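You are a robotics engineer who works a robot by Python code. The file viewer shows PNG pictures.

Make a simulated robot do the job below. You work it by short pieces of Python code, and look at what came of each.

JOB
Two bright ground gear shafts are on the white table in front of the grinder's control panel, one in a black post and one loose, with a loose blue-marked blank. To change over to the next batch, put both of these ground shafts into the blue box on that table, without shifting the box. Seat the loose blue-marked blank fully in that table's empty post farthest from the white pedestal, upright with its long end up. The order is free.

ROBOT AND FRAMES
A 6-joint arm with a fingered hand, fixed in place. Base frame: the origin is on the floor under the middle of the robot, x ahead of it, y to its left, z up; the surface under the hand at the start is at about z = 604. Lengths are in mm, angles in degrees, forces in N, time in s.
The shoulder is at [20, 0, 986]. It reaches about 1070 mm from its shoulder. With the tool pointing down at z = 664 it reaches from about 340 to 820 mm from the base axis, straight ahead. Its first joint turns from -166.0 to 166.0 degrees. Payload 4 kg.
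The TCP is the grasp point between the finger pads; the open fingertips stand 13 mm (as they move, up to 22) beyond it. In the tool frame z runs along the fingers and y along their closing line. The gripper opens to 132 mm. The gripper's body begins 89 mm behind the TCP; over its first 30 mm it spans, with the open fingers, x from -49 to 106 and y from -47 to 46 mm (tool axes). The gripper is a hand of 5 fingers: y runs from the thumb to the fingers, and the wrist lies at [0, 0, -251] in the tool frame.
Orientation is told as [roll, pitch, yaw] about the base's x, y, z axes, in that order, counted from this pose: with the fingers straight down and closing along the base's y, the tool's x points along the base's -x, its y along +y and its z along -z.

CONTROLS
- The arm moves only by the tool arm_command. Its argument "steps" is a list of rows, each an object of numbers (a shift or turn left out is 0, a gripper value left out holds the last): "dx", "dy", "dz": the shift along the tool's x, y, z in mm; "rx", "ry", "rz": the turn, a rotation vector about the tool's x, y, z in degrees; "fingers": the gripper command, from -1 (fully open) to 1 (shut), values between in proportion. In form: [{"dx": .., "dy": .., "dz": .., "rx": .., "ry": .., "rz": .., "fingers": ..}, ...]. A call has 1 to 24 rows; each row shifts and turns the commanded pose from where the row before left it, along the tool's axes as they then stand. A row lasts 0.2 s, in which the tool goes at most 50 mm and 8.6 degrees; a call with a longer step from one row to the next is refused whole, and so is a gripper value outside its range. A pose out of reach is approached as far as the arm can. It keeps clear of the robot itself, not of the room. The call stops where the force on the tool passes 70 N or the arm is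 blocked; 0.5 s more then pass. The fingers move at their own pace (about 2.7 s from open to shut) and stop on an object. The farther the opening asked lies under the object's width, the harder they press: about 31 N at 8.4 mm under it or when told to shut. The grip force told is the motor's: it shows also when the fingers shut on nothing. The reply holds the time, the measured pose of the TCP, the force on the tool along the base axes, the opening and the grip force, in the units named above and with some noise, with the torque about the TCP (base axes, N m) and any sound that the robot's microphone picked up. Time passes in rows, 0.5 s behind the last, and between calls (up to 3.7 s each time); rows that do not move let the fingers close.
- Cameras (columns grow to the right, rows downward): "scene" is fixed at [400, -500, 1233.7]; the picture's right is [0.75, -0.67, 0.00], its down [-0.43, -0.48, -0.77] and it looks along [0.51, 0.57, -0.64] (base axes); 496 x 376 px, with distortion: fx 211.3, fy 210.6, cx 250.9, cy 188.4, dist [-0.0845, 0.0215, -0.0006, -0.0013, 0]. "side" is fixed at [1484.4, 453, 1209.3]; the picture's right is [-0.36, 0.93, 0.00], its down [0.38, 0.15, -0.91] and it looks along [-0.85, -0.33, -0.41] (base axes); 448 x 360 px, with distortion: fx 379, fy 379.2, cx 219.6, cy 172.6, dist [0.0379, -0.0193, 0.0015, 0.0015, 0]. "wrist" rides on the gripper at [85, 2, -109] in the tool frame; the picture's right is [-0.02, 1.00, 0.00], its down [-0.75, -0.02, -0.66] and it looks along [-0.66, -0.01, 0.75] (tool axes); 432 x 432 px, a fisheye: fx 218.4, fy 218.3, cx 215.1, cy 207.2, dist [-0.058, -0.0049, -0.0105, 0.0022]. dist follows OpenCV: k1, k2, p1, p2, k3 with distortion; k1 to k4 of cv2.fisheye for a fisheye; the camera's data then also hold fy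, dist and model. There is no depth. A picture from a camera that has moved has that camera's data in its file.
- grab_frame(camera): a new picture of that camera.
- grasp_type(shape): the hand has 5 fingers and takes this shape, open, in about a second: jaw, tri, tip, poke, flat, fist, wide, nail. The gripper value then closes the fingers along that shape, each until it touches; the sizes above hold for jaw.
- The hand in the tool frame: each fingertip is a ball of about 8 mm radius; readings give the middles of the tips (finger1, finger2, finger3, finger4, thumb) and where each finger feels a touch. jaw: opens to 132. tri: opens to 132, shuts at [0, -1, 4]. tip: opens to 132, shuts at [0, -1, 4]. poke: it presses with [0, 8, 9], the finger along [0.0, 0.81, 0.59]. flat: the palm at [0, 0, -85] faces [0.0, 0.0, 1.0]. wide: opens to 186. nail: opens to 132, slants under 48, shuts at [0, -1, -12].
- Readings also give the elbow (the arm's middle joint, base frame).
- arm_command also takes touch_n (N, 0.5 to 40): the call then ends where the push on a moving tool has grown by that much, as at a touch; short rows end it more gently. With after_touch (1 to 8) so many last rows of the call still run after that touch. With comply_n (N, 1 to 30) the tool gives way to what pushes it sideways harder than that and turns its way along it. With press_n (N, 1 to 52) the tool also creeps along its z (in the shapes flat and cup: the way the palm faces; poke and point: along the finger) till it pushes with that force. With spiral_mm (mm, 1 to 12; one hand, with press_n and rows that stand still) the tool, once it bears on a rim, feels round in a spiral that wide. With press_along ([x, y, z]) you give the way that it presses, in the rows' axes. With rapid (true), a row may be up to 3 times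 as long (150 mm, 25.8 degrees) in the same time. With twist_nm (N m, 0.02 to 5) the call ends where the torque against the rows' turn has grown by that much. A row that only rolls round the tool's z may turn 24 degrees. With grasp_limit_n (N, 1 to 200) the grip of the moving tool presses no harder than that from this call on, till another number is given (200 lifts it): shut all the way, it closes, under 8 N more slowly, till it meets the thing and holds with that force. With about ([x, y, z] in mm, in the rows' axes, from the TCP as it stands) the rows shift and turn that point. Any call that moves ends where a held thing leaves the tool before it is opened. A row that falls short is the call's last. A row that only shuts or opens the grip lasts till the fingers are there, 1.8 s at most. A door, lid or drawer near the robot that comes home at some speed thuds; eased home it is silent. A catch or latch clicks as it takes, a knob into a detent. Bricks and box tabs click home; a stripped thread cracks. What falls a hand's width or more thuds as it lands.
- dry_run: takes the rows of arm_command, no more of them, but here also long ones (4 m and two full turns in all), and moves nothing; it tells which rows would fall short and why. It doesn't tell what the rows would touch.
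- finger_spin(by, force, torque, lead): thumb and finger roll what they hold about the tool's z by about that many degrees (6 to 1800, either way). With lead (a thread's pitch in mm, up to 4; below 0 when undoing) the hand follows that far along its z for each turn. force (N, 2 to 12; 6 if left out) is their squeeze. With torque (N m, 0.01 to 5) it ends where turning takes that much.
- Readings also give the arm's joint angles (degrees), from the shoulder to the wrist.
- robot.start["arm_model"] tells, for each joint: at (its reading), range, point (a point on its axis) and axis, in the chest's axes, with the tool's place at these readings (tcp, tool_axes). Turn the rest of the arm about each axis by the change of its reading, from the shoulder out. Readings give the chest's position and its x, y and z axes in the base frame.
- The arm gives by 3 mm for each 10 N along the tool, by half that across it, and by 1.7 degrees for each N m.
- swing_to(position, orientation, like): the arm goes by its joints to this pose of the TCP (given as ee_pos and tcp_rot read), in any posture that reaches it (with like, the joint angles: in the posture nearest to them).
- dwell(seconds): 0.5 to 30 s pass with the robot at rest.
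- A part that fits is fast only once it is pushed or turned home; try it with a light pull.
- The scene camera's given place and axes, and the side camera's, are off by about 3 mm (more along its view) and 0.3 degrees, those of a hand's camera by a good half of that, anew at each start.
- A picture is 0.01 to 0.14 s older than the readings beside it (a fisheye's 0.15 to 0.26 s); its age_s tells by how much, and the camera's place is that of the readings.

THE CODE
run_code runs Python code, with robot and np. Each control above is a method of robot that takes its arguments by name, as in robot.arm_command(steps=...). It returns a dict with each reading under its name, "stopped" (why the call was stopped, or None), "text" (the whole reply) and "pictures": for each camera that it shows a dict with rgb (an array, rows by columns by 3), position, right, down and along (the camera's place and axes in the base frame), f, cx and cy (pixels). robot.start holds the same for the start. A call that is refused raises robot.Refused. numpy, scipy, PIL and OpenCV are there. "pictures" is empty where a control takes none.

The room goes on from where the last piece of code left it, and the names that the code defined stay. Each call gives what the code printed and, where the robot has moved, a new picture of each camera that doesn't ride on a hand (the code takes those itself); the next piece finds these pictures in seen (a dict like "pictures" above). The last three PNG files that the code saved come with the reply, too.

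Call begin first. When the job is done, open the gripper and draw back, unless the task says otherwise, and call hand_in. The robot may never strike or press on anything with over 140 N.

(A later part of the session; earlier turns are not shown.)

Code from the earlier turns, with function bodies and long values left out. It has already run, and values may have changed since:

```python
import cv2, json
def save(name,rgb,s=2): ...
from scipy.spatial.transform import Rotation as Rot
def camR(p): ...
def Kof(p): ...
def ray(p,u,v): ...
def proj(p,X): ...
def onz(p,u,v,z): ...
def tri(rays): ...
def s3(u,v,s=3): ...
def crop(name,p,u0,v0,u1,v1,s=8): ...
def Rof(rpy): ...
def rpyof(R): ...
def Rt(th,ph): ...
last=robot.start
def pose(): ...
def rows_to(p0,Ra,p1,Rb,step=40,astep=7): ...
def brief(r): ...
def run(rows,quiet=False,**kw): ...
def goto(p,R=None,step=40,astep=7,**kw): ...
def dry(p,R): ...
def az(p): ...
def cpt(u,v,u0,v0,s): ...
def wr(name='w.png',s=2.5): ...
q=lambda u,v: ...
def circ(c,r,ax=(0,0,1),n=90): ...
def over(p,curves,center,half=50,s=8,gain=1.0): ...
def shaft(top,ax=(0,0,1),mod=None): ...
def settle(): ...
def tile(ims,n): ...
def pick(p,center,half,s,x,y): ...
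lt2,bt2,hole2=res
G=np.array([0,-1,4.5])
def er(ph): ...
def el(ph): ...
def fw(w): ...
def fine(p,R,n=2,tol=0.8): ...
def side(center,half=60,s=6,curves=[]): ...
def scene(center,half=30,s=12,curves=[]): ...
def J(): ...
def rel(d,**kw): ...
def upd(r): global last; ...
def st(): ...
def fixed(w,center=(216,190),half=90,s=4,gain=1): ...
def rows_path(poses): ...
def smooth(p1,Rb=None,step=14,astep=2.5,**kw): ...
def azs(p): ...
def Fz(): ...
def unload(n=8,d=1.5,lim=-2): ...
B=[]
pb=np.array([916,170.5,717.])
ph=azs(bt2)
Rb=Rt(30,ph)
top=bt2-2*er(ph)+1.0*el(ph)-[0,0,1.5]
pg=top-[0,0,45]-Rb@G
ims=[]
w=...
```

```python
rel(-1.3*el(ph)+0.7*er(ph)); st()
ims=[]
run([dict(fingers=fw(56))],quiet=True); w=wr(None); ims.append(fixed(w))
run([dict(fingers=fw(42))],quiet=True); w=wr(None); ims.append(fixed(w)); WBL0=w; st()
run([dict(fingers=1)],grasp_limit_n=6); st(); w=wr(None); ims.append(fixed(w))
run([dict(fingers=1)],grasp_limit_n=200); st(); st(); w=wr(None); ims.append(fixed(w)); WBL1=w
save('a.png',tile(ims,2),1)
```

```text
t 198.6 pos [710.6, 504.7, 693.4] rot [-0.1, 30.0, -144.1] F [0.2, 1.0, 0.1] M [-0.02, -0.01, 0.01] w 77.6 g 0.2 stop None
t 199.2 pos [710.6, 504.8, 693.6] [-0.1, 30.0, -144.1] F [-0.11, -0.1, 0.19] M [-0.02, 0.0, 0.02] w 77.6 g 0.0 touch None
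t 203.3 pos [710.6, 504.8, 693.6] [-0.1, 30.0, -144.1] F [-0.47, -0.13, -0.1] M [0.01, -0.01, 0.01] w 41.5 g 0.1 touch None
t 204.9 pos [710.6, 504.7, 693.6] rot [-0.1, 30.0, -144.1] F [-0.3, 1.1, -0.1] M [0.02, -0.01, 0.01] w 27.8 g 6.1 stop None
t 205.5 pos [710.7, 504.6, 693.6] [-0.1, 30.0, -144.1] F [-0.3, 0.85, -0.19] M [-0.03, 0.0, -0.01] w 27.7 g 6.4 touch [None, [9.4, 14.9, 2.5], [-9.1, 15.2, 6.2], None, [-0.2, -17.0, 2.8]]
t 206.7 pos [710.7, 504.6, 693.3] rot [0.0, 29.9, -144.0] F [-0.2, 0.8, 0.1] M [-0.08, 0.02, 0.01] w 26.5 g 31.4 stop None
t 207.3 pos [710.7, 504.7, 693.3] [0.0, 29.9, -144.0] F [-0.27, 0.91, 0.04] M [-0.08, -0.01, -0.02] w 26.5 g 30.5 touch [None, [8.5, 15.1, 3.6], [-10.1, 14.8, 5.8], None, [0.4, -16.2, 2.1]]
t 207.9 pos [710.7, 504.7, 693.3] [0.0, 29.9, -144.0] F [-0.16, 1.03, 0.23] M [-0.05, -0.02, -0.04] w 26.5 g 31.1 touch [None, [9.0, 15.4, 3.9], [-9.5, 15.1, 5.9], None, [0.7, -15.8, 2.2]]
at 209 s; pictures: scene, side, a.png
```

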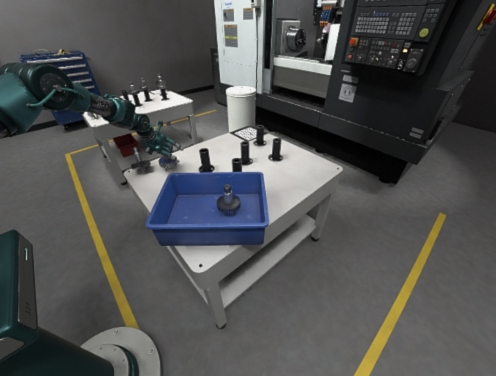

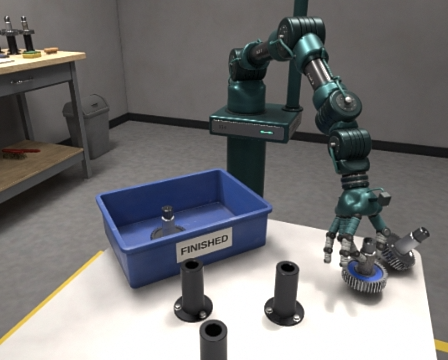

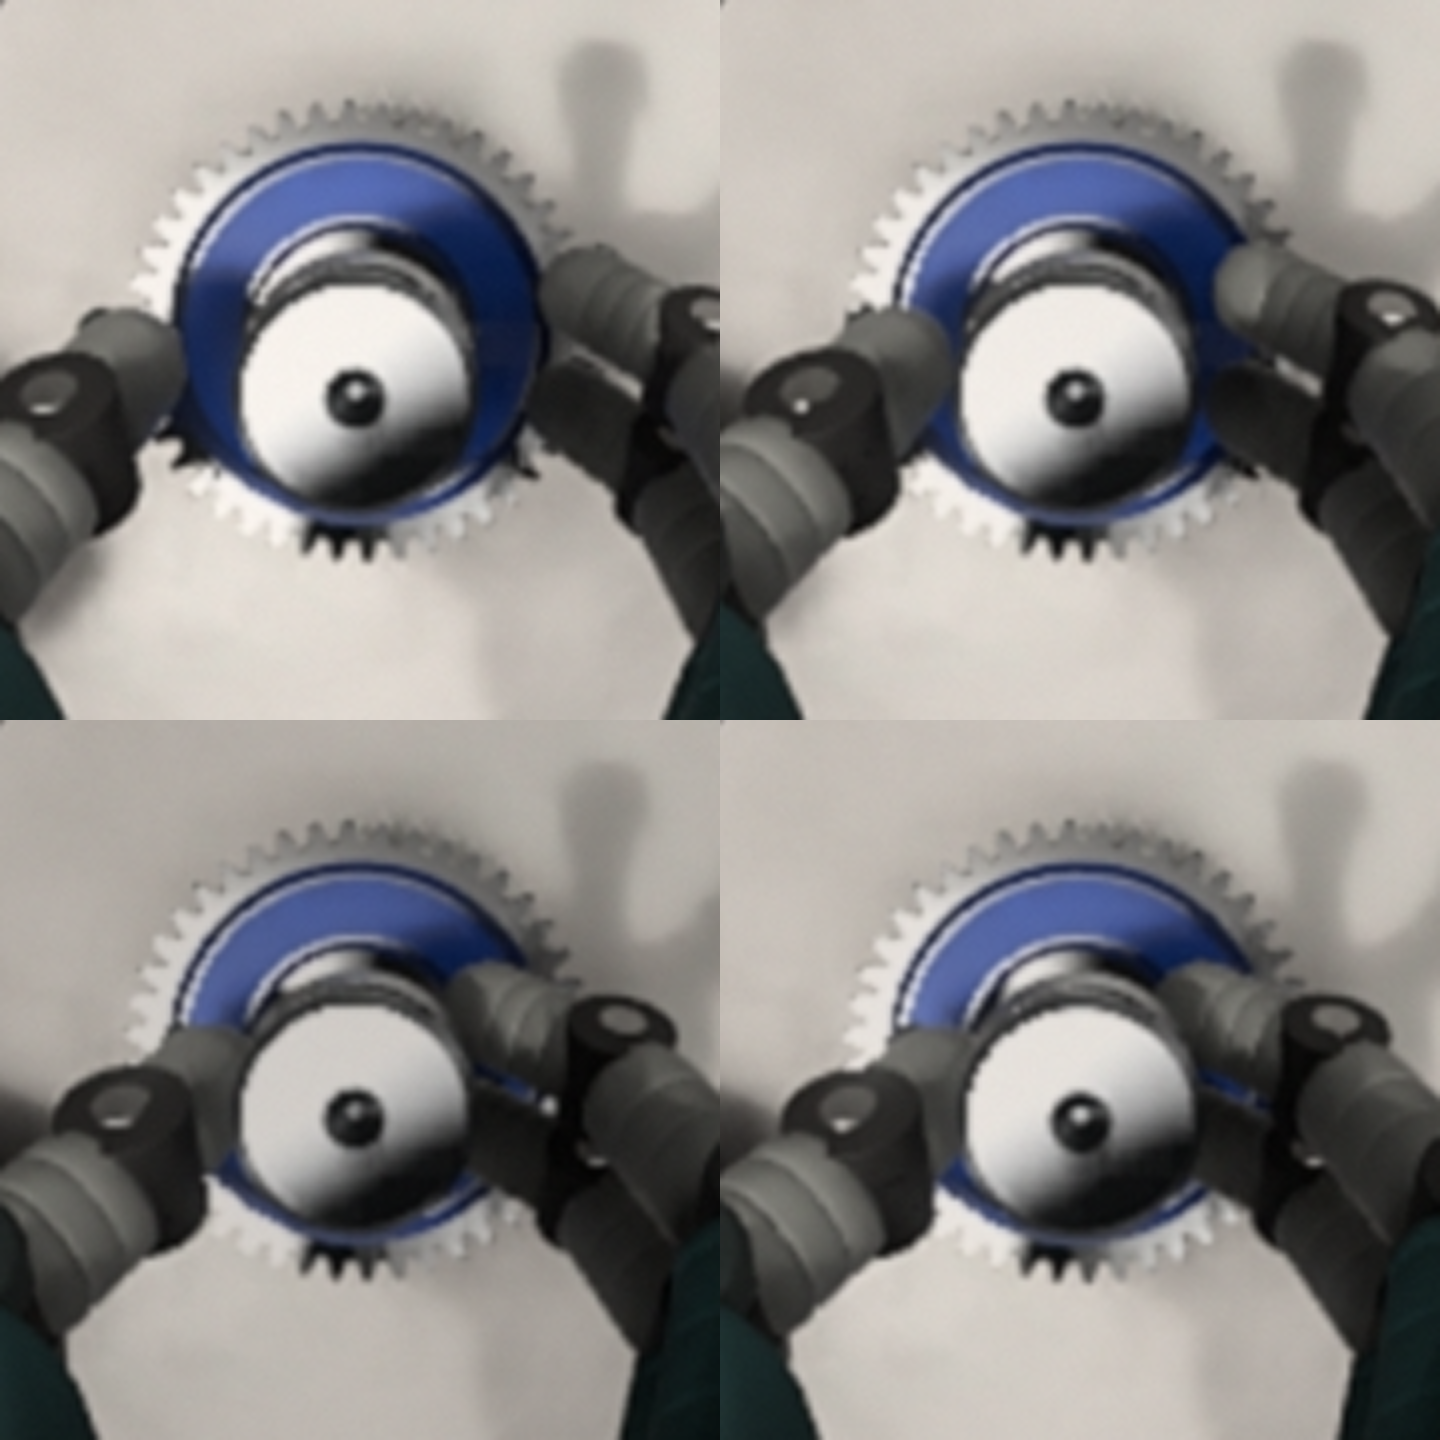

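```python
rel([0,0,12],step=2,quiet=True); st()
w1=wr(None)
ok=Fz()<-14
if ok:
    smooth(pose()[0]+[0,0,140],step=8,quiet=True); st()
    w2=wr(None)
    ph=azs(pb); Rp=Rt(27.5,ph)
    smooth([911,170,845],Rp,step=12,quiet=True); st(); print(J())
    w3=wr('w.png')
    save('a.png',tile([fixed(WBL0),fixed(w1),fixed(w2),fixed(w3)],2),1)
```

```text
t 210.8 pos [710.2, 503.2, 702.7] [-0.1, 29.9, -144.1] F [0.04, 0.3, -16.39] M [-0.05, 0.04, -0.05] w 26.0 g 31.1 touch [None, [9.4, 14.9, 3.7], [-9.1, 14.8, 5.8], None, [-0.2, -15.9, 2.5]]
t 215.9 pos [710.4, 504.3, 843.7] [-0.1, 29.9, -144.1] F [0.19, -0.13, -15.98] M [-0.03, 0.04, 0.0] w 26.0 g 31.3 touch [None, [9.3, 15.3, 4.3], [-9.0, 14.2, 6.1], None, [-0.2, -16.0, 3.2]]
t 222.4 pos [910.5, 168.9, 845.3] [-0.1, 27.7, -168.8] F [0.1, 0.03, -16.72] M [-0.03, 0.04, -0.05] w 25.6 g 31.0 touch [None, [7.9, 15.2, 4.6], [-9.5, 15.6, 5.8], None, [-0.1, -16.2, 3.4]]
[-10.7, 67.0, 0.0, 38.5, -0.3, 46.7, 89.8]
at 223 s; pictures: scene, side, w.png, a.png
```

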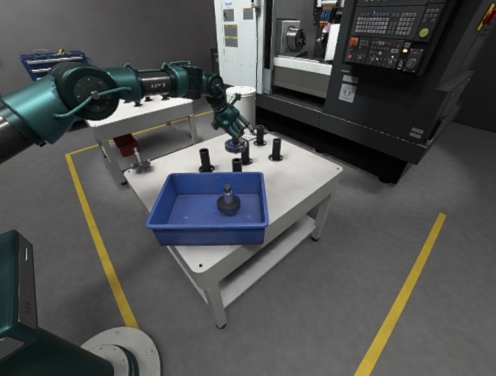

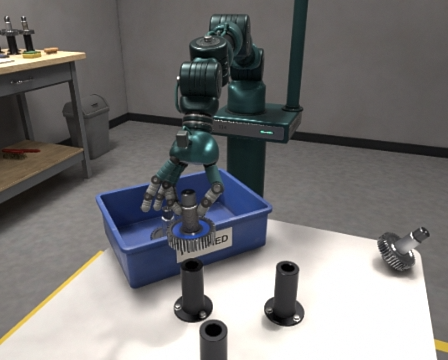

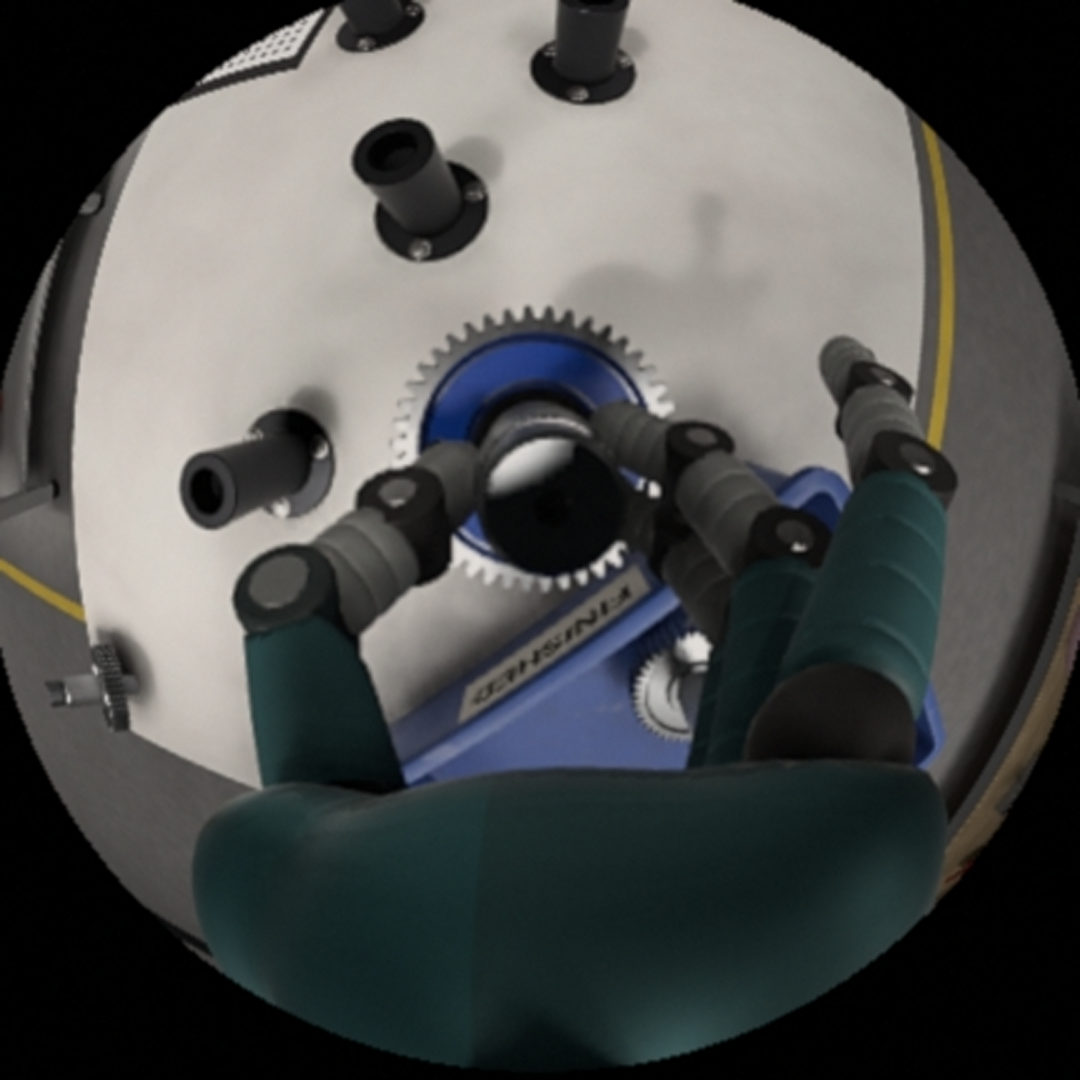

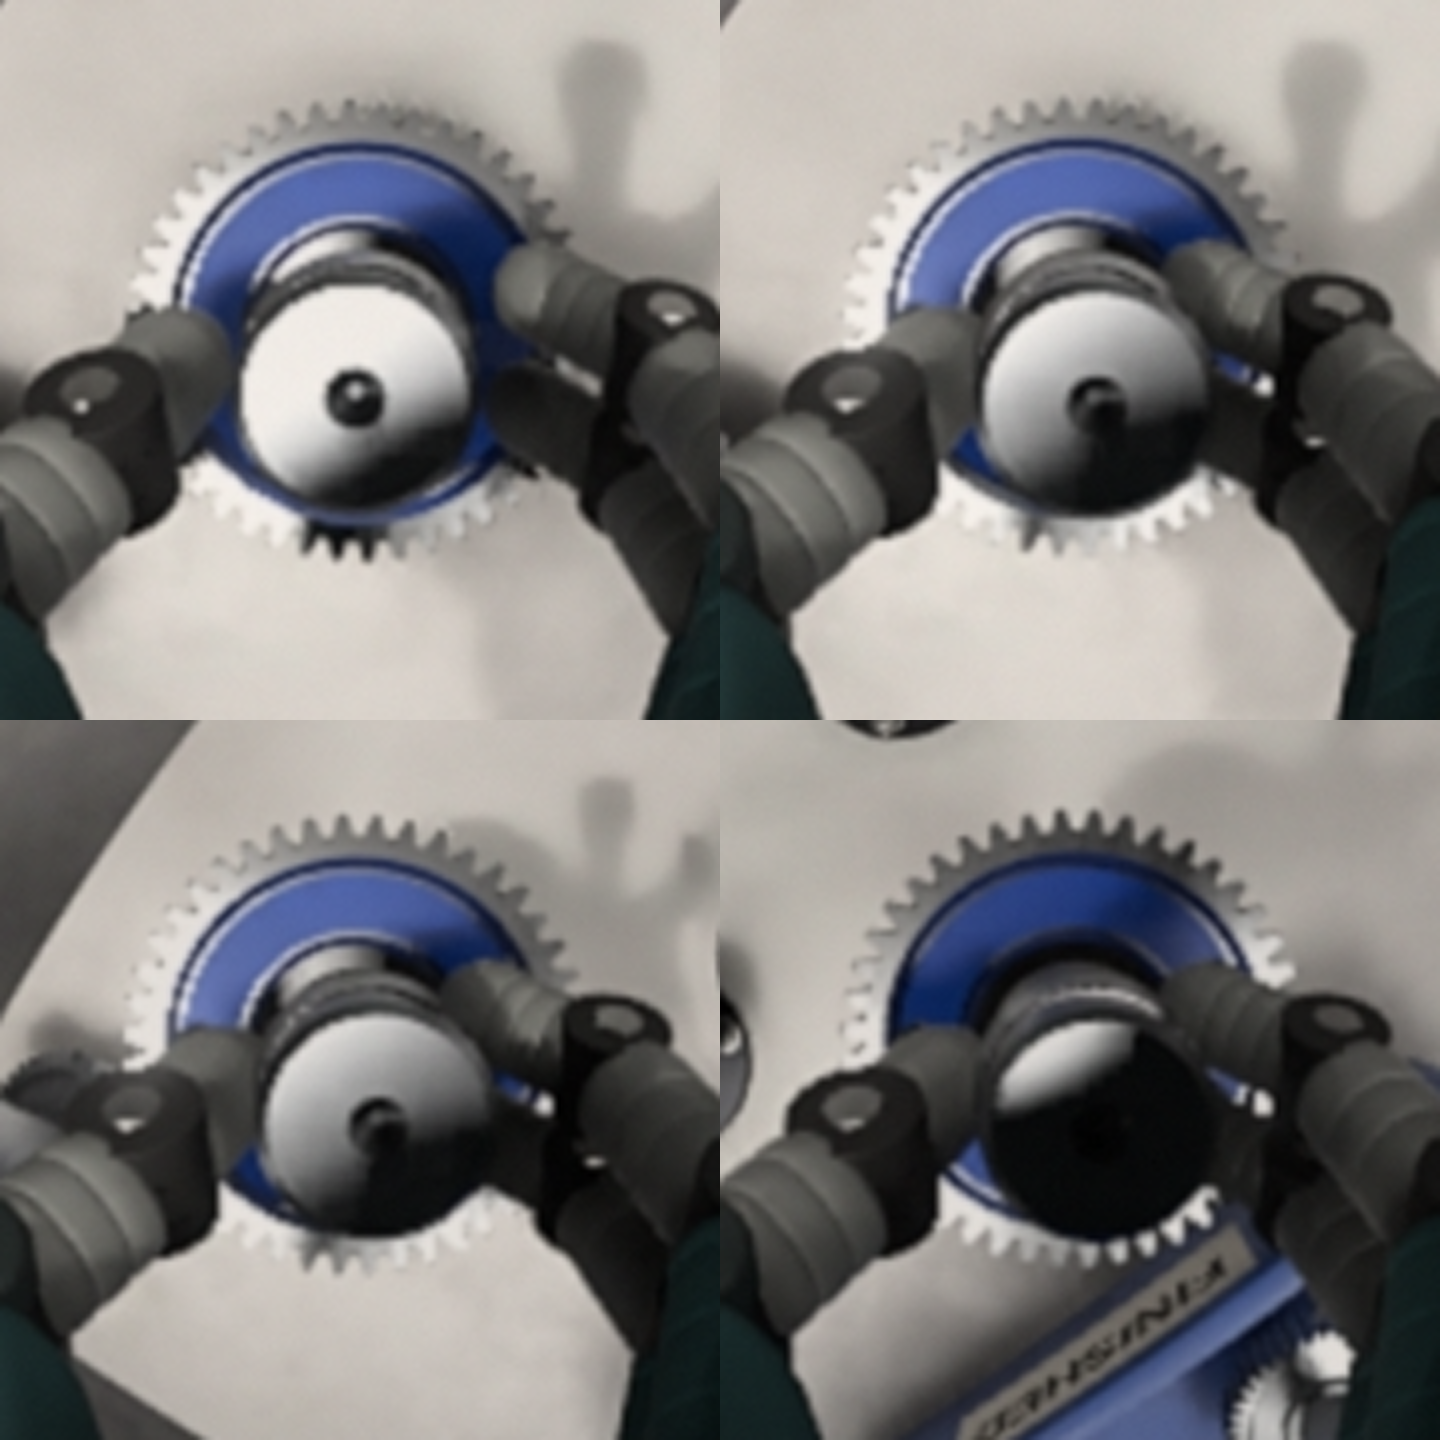

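```python
from scipy.ndimage import map_coordinates
from scipy.optimize import least_squares
def ringfit(w,c,ax,rr=(35,42.5),angs=None):
    # outer edge of the blue ring: dark line; returns rays
    g=np.asarray(w['rgb'],float); lum=g[...,0]+g[...,1]
    ax=np.array(ax,float); a=np.array(w['right']); a=a-ax*(a@ax); a/=np.linalg.norm(a); b=np.cross(ax,a)
    out=[]
    for t in np.radians(angs):
        rs=np.linspace(*rr,61); d=np.cos(t)*a+np.sin(t)*b
        uv=proj(w,c+rs[:,None]*d); v=map_coordinates(lum,[uv[:,1],uv[:,0]],order=3)
        i=np.argmin(v[8:-8])+8; out.append(uv[i])
    return np.array(out)
def onplane(w,uv,c,ax):
    o,d=ray(w,*uv); return o+d*((c-o)@ax)/(d@ax)
def fitc(w,uvs,c,ax,r=None):
    P=np.array([onplane(w,u,c,ax) for u in uvs]); a=np.cross(ax,[0,1,0]);a/=np.linalg.norm(a);b=np.cross(ax,a)
    xy=np.stack([(P-c)@a,(P-c)@b],1)
    s=least_squares(lambda x:np.hypot(xy[:,0]-x[0],xy[:,1]-x[1])-(x[2] if r is None else r),[0,0,38],loss='soft_l1',f_scale=0.3)
    return c+s.x[0]*a+s.x[1]*b,s.x[2],np.median(np.abs(s.fun))
angs=list(range(35,176,4))+list(range(228,246,3))
Z=np.array([0,0,1.])
t0=onz(WBL0,*cpt(355,398,126,100,4),734.7); c0=t0-[0,0,82]
uv=ringfit(WBL0,c0,Z,angs=angs); print('ref top',t0,'ring',fitc(WBL0,uv,c0,Z))
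p0,Rr=WBL0['ee']; top_t=Rr.T@(t0-p0); print('top in tool',top_t)
im0=fixed(WBL0,gain=1.5)
for u in uv: cv2.circle(im0,(int((u[0]-126+.5)*4),int((u[1]-100+.5)*4)),1,(255,0,0),-1)
ws=[robot.grab_frame(camera='wrist')['pictures']['wrist'] for i in range(4)]
w=wr(None); w['rgb']=np.mean([x['rgb'] for x in ws]+[w['rgb']],0).astype(np.uint8); W5=w
p1,R1=w['ee']; t1=p1+R1@top_t; c1=t1-[0,0,82]
uv=ringfit(w,c1,Z,angs=angs); print('ring',fitc(w,uv,c1,Z),'t1',t1)
im1=fixed(w,gain=2.5)
for u in uv: cv2.circle(im1,(int((u[0]-126+.5)*4),int((u[1]-100+.5)*4)),1,(255,0,0),-1)
save('a.png',np.hstack([im0,im1]),1)
save('b.png',np.hstack([side(pb+[0,0,50],45,8),scene(pb+[0,0,50],20,18)]),1)
```

```text
ref top [712.7 505.8 734.7] ring (array([713.4, 507.4, 652.7]), np.float64(37.26608185048179), np.float64(0.15171439904330342))
top in tool [ 22.5   0.4 -34.5]
ring (array([914.7, 171.6, 804.3]), np.float64(38.36392162960014), np.float64(0.2424337540473438)) t1 [914.4 169.2 886.3]
at 224 s; pictures: scene, side, a.png, b.png
```

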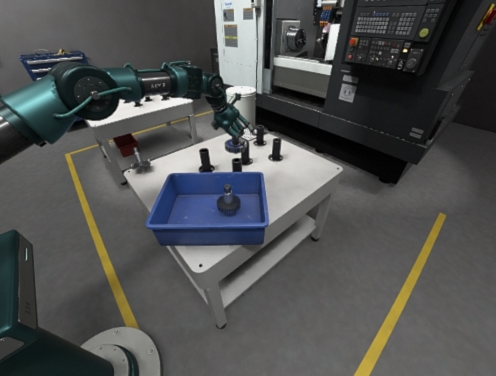

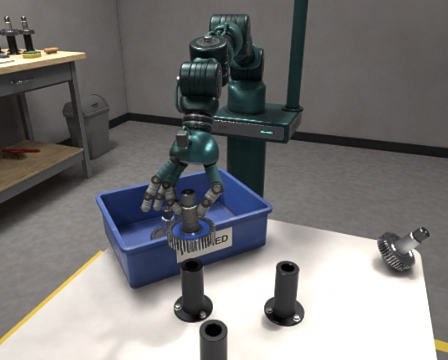

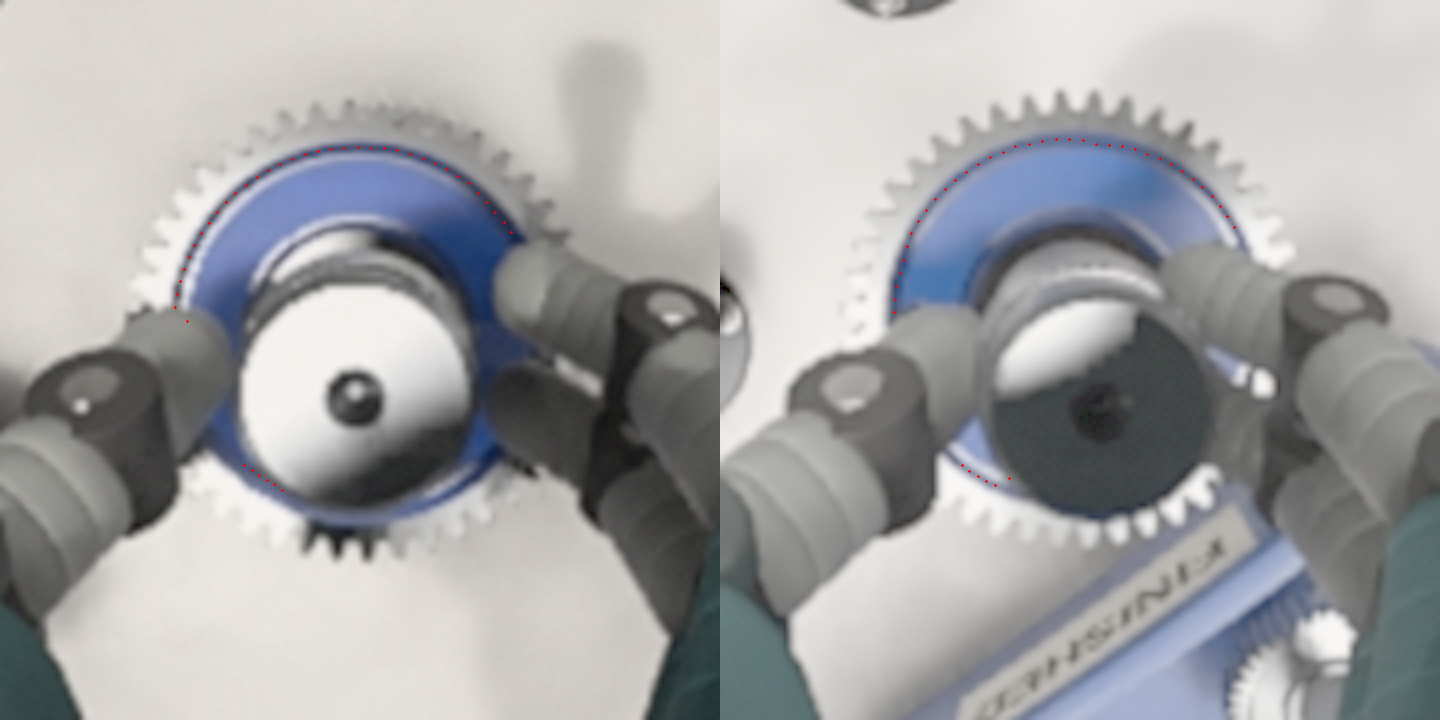

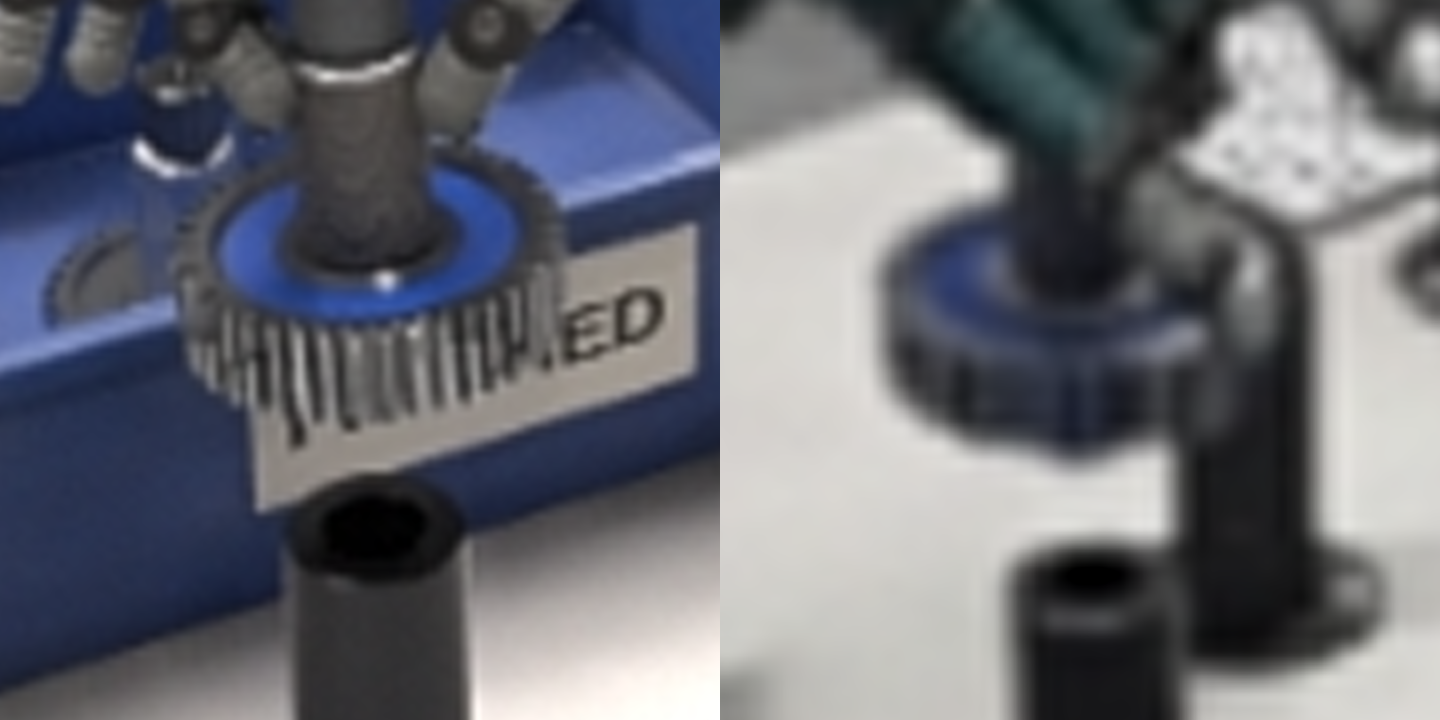

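```python
angs=list(range(40,168,4))
uv0=ringfit(WBL0,c0,Z,rr=(36,42),angs=angs); rc0=fitc(WBL0,uv0,c0,Z,38.5)[0]; print('ref',t0,rc0,fitc(WBL0,uv0,c0,Z))
def inhand(w,tu,tv):
    p1,R1=w['ee']; tz=(p1+R1@top_t)[2]-0.5
    t=onz(w,*cpt(tu,tv,126,100,4),tz); ax=Z.copy(); c=t-82*ax
    for i in range(3):
        uv=ringfit(w,c,ax,rr=(36,42),angs=angs); c=fitc(w,uv,c,ax,38.5)[0]
        ax=t-c; ax/=np.linalg.norm(ax); c=t-82*ax
    return t,c,ax
t,c,ax=inhand(W5,381,410)
print(t,c,np.round(ax,3).tolist(),'stub',t-128*ax)
print('radial tilt',np.degrees(ax@er(ph)),'lat',np.degrees(ax@el(ph)))
print('B', [onz(B[2],*pick(B[2],pb,35,10,361,1062),717),onz(B[3],*pick(B[3],pb,35,10,1072,1048),717),onz(B[1],*pick(B[1],pb,35,10,1066,361),717)])
```

```text
ref [712.7 505.8 734.7] [712.4 506.3 652.7] (array([712.8, 506.8, 652.7]), np.float64(37.95084158438873), np.float64(0.08307006341097178))
[914.9 167.6 885.8] [914.6 171.4 803.9] [0.004, -0.047, 0.999] stub [914.5 173.6 757.9]
radial tilt -0.2948367727846047 lat -2.669907750100063
B [array([915.3, 170.3, 717. ]), array([917.4, 169.8, 717. ]), array([915.9, 169.8, 717. ])]
at 224 s; pictures: none, as the robot has not moved
```

```python
PB=np.array([916.1,170.1,717.])
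bias=(t0-rc0)/82; bias[2]=0
ax2=ax-bias; ax2/=np.linalg.norm(ax2)
stub=t-128*ax2
p1,R1=W5['ee']; stub_t=R1.T@(stub-p1)
Q=Rot.from_rotvec(np.cross(ax2,Z)).as_matrix(); Rn=Q@R1
pt=PB+[0,0,9]-Rn@stub_t
print(pt,rpyof(Rn))
settle(); smooth(pt,Rn,step=5,astep=0.6); st()
def wavg(n=4):
    w=wr(None); ws=[robot.grab_frame(camera='wrist')['pictures']['wrist'] for i in range(n)]
    w['rgb']=np.mean([x['rgb'] for x in ws]+[w['rgb']],0).astype(np.uint8); return w
W6=wavg()
save('a.png',np.hstack([fixed(W5,gain=2.5),fixed(W6,gain=2.5)]),1)
save('b.png',np.hstack([side(pb+[0,0,30],45,8),scene(pb+[0,0,30],20,18)]),1)
```

```text
[911.7 169.8 813.5] [   2.4   27.2 -167.6]
t 226.0 pos [911.1, 171.5, 814.3] rot [2.4, 27.4, -168.0] F [-0.5, 0.6, -15.6] M [-0.05, 0.06, -0.01] w 25.8 g 30.8 stop None
t 226.6 pos [911.1, 171.5, 814.4] [2.4, 27.4, -168.0] F [-0.11, -0.04, -16.52] M [-0.01, 0.08, 0.02] w 25.8 g 31.3 touch [None, [8.9, 14.8, 4.4], [-9.1, 15.1, 6.3], None, [-0.5, -15.9, 2.7]]
at 227 s; pictures: scene, side, a.png, b.png
```

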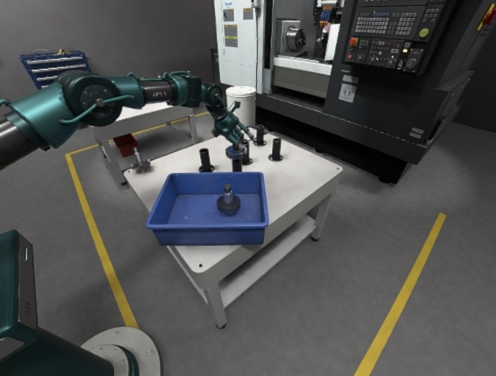

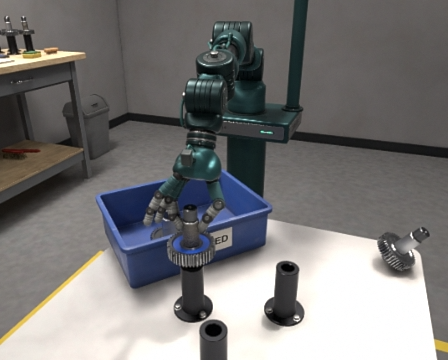

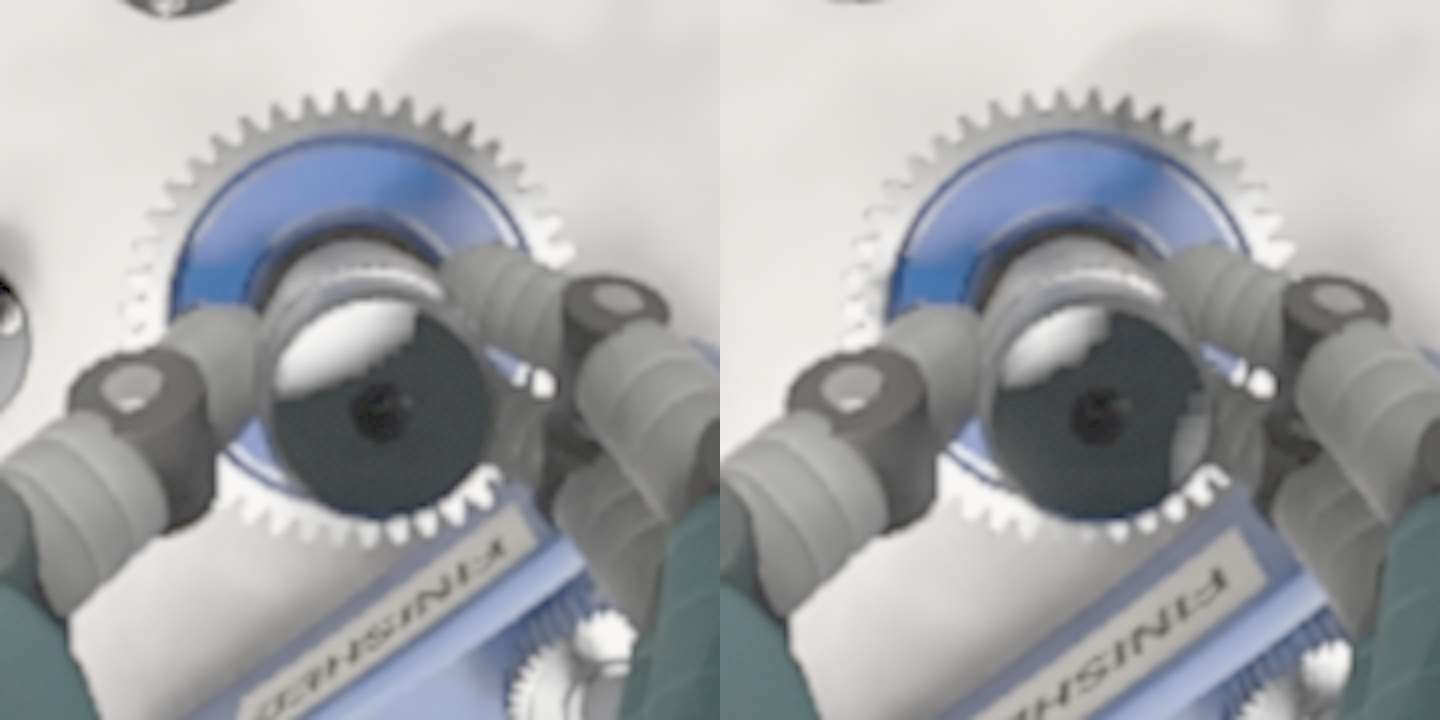

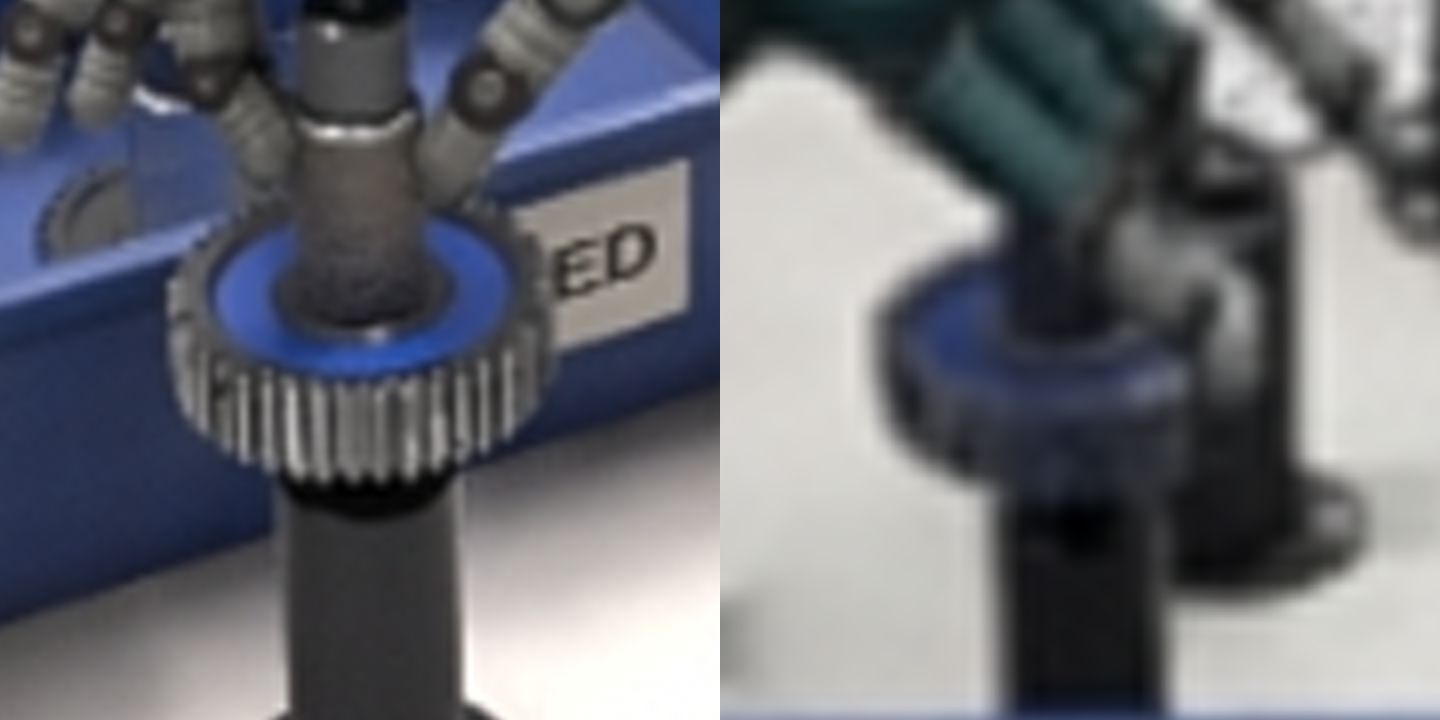

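```python
t,c,ax=inhand(W6,378,414); ax2=ax-bias; ax2/=np.linalg.norm(ax2); stub=t-128*ax2
print(t,c,np.round(ax2,3).tolist(),'stub',stub)
def ortho(w,c,half=35,res=0.25):
    g=np.arange(-half,half,res); X,Y=np.meshgrid(g,g)
    P=np.stack([c[0]+X.ravel(),c[1]+Y.ravel(),np.full(X.size,c[2])],1)
    uv=proj(w,P).astype(np.float32).reshape(len(g),len(g),2)
    return cv2.remap(np.ascontiguousarray(w['rgb']),uv[...,0],uv[...,1],cv2.INTER_CUBIC)
LM=[(1054,273,717),(855,356,717),(1054,273,609),(855,356,609),(1205,186,609)]
def reg(wa,wb,show=False):
    ims=[];out=[]
    for l in LM:
        h=30 if l[2]>700 else 50
        a=ortho(wa,l,h,h/140);b=ortho(wb,l,h,h/140)
        ga=cv2.cvtColor(a,cv2.COLOR_RGB2GRAY).astype(np.float32);gb=cv2.cvtColor(b,cv2.COLOR_RGB2GRAY).astype(np.float32)
        try:
            cc_,M=cv2.findTransformECC(ga,gb,np.eye(2,3,dtype=np.float32),cv2.MOTION_TRANSLATION,(3,100,1e-5),None,5)
            out.append((np.round(M[:,2]*h/140,1).tolist(),round(cc_,3)))
        except Exception as e: out.append(None)
        ims.append(np.vstack([a,b]))
    if show: save('a.png',np.hstack(ims),1)
    return out
print(reg(B[2],W6,True)); print(reg(B[3],W6)); print(reg(B[2],B[3]))
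```

```text
[915.6 170.7 854.8] [916.  171.1 772.8] [-0.009, 0.002, 1.0] stub [916.7 170.5 726.8]
[([1.0, -0.0], 0.999), ([2.200000047683716, -0.699999988079071], 0.993), ([1.600000023841858, 0.10000000149011612], 0.995), ([1.7000000476837158, 0.6000000238418579], 0.831), ([1.5, 0.30000001192092896], 0.998)]
[([-1.100000023841858, 1.2000000476837158], 0.997), ([-0.800000011920929, 0.699999988079071], 0.988), ([-0.800000011920929, 1.2000000476837158], 0.994), ([-1.399999976158142, 1.899999976158142], 0.848), ([-0.4000000059604645, 1.2000000476837158], 0.996)]
[([2.0999999046325684, -1.2999999523162842], 0.999), ([3.0, -1.5], 0.991), ([2.4000000953674316, -1.0], 0.998), ([2.9000000953674316, -1.5], 0.951), ([1.899999976158142, -0.8999999761581421], 0.998)]
at 227 s; pictures: a.png
```

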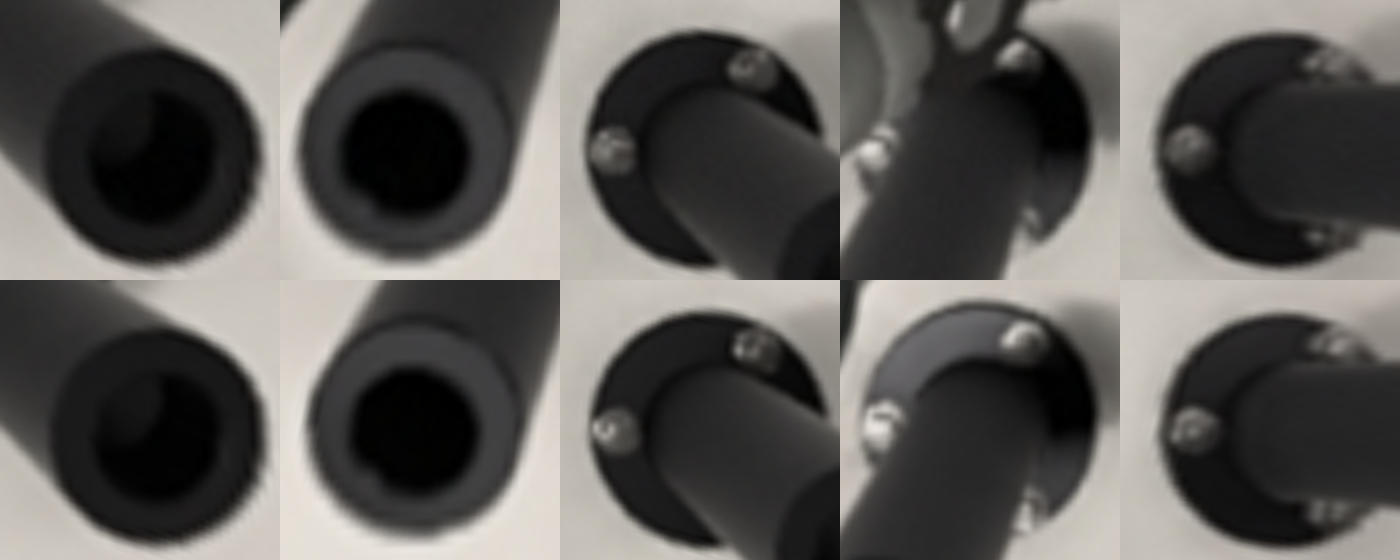

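```python
r=rel([0,0,-36],step=1.5,touch_n=4); st()
W7=wavg(2)
save('a.png',np.hstack([fixed(W6,gain=2.5),fixed(W7,gain=2.5)]),1)
save('b.png',np.hstack([side(pb+[0,0,30],45,8),scene(pb+[0,0,30],20,18)]),1)
```

```text
>> ["stopped in row 24: the force on the tool changed by as much as was asked; the commanded pose now lies on the row's line, as far along as the tool got"]
t 232.4 pos [910.1, 171.4, 783.8] rot [2.6, 27.2, -167.9] F [0.2, -0.6, -14.0] M [-0.03, 0.05, 0.02] w 25.8 g 30.9 stop stopped in row 24: the force on the tool changed by as much as was asked; the commanded pose now lies on the row's line, as far along as the tool got
t 233.0 pos [910.2, 171.3, 783.8] [2.6, 27.2, -168.0] F [0.09, 0.09, -14.12] M [-0.06, 0.06, 0.0] w 25.8 g 31.2 touch [None, [8.9, 15.7, 3.8], [-9.2, 15.2, 6.4], None, [0.6, -16.2, 2.6]]
at 234 s; pictures: scene, side, a.png, b.png
```

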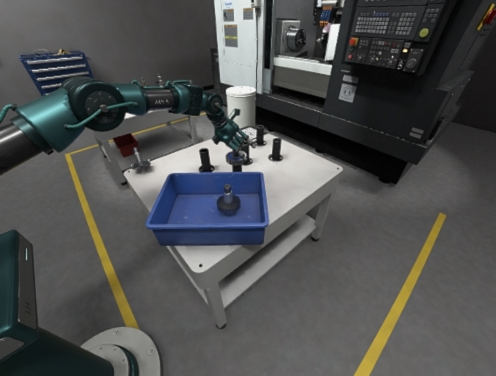

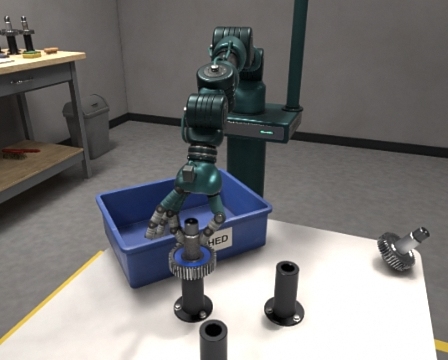

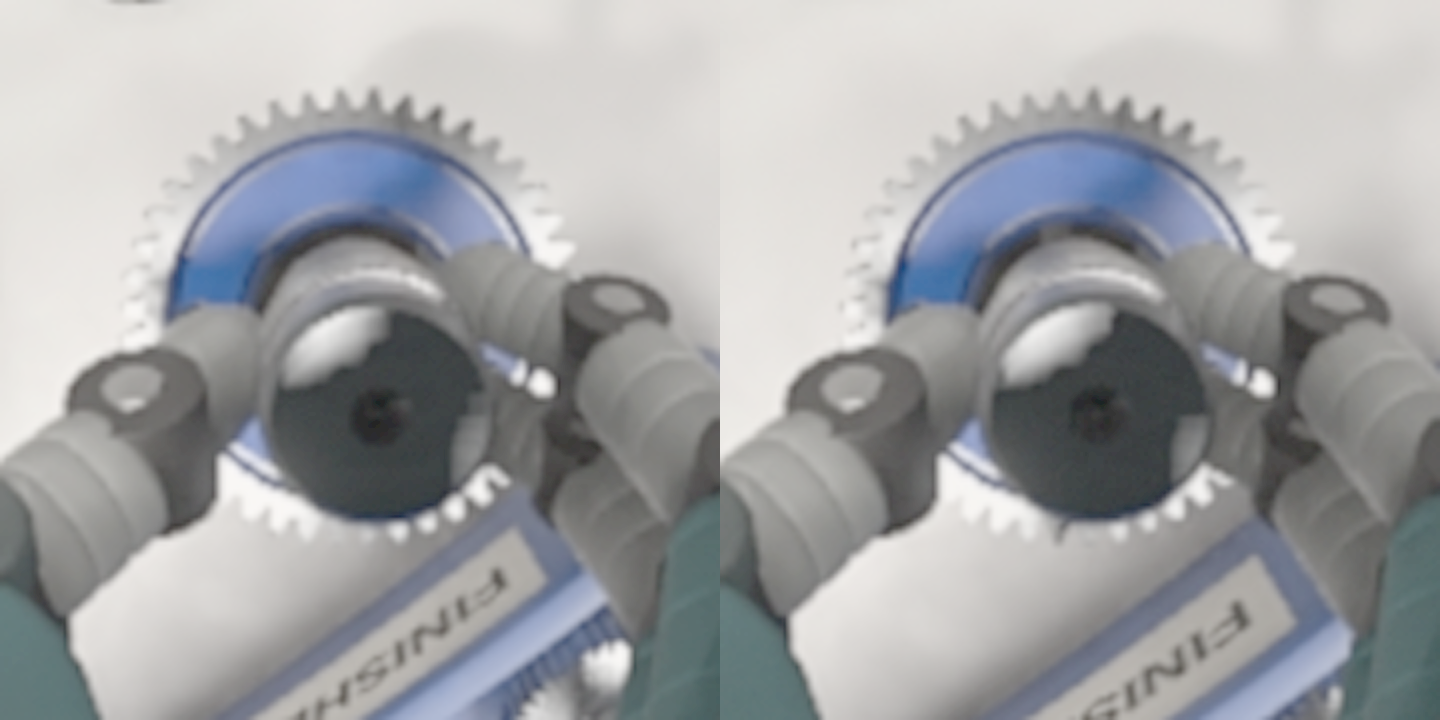

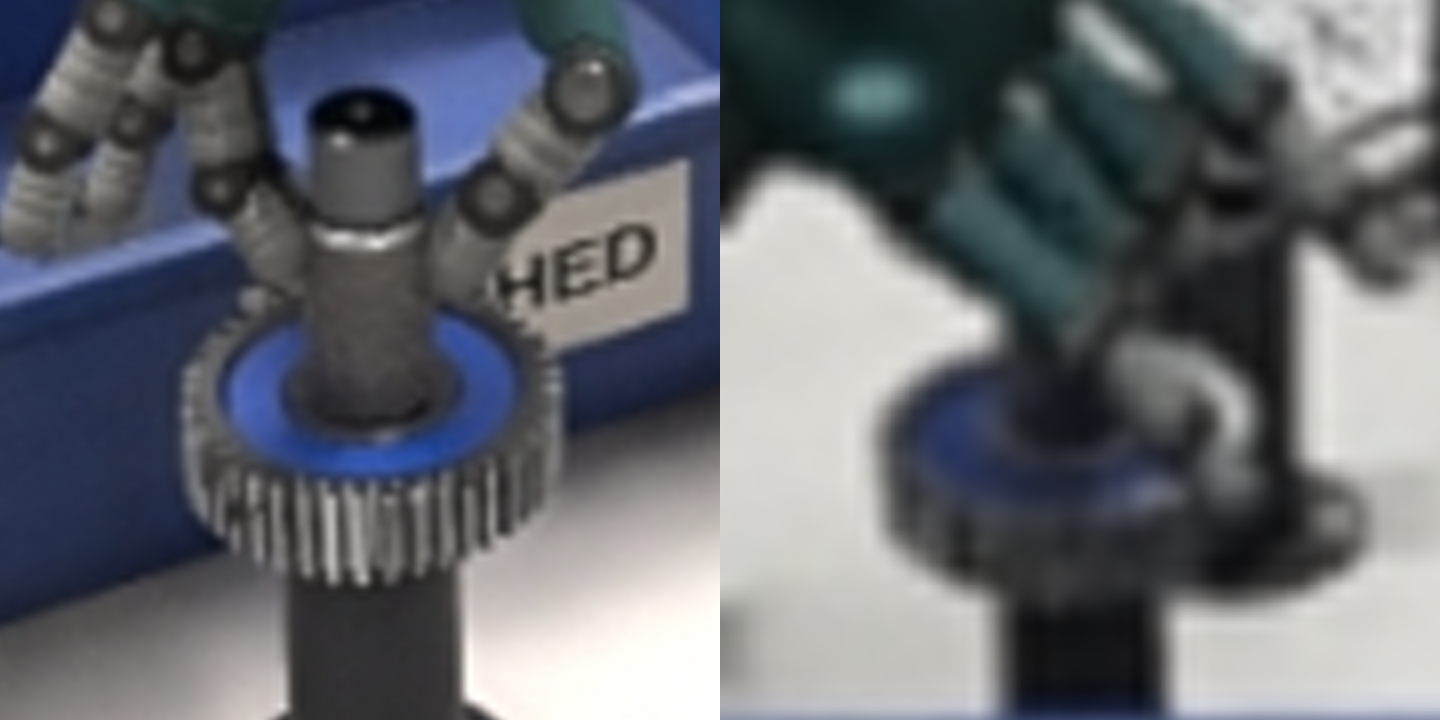

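```python
unload(n=8,d=1.5,lim=6)
W8=wavg(2)
save('a.png',np.hstack([fixed(W7,gain=2.5),fixed(W8,gain=2.5)]),1)
save('b.png',np.hstack([side(pb+[0,0,30],45,8),scene(pb+[0,0,30],20,18)]),1)
```

```text
t 234.6 pos [910.4, 171.0, 783.7] [2.5, 27.3, -167.9] F [0.49, 1.24, -11.51] M [-0.02, 0.06, 0.0] w 25.8 g 30.9 touch [None, [10.3, 14.9, 3.9], [-8.9, 15.5, 5.9], None, [-0.4, -16.3, 2.9]]
t 235.7 pos [910.4, 171.4, 783.4] [2.7, 27.4, -168.0] F [2.18, -0.37, -7.96] M [-0.04, 0.04, 0.01] w 25.5 g 31.0 touch [None, [9.8, 14.9, 3.9], [-9.0, 14.8, 6.7], None, [-0.2, -16.5, 3.5]]
t 236.8 pos [911.9, 173.0, 782.1] [2.6, 27.5, -168.1] F [2.7, 0.78, -5.93] M [-0.03, 0.04, 0.03] w 25.3 g 30.9 touch [None, [9.4, 15.2, 3.8], [-8.9, 14.8, 6.0], None, [0.3, -16.0, 2.8]]
t 237.7 pos [911.9, 173.0, 782.1] [2.6, 27.5, -168.0] F [3.6, 0.22, -4.24] M [-0.08, 0.07, 0.01] w 25.5 g 30.5 touch [None, [9.6, 15.4, 3.6], [-9.1, 15.2, 5.9], None, [0.5, -16.1, 3.0]]
t 238.9 pos [912.3, 173.2, 781.7] [2.6, 27.6, -168.0] F [2.84, -0.38, -0.3] M [-0.07, 0.07, -0.01] w 25.5 g 30.9 touch [None, [10.3, 14.4, 4.0], [-9.4, 15.2, 6.6], None, [0.4, -16.1, 3.7]]
t 239.9 pos [912.3, 173.2, 781.6] [2.6, 27.6, -168.0] F [3.35, 0.0, 1.95] M [-0.03, 0.03, 0.0] w 25.5 g 31.2 touch [None, [9.6, 15.4, 3.9], [-9.5, 14.9, 5.8], None, [0.3, -15.2, 3.1]]
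t 240.9 pos [912.3, 173.2, 781.6] [2.6, 27.6, -168.0] F [2.17, -0.38, 3.7] M [-0.03, 0.06, 0.01] w 25.5 g 30.8 touch [None, [10.1, 14.9, 3.5], [-8.7, 15.1, 6.2], None, [0.6, -15.7, 2.9]]
t 241.8 pos [911.2, 172.2, 781.7] [2.6, 27.8, -167.9] F [2.12, -0.31, 5.6] M [-0.04, 0.07, -0.02] w 25.5 g 30.7 touch [None, [10.4, 15.7, 3.5], [-9.1, 14.8, 6.3], None, [0.1, -16.0, 2.6]]
at 242 s; pictures: scene, side, a.png, b.png
```

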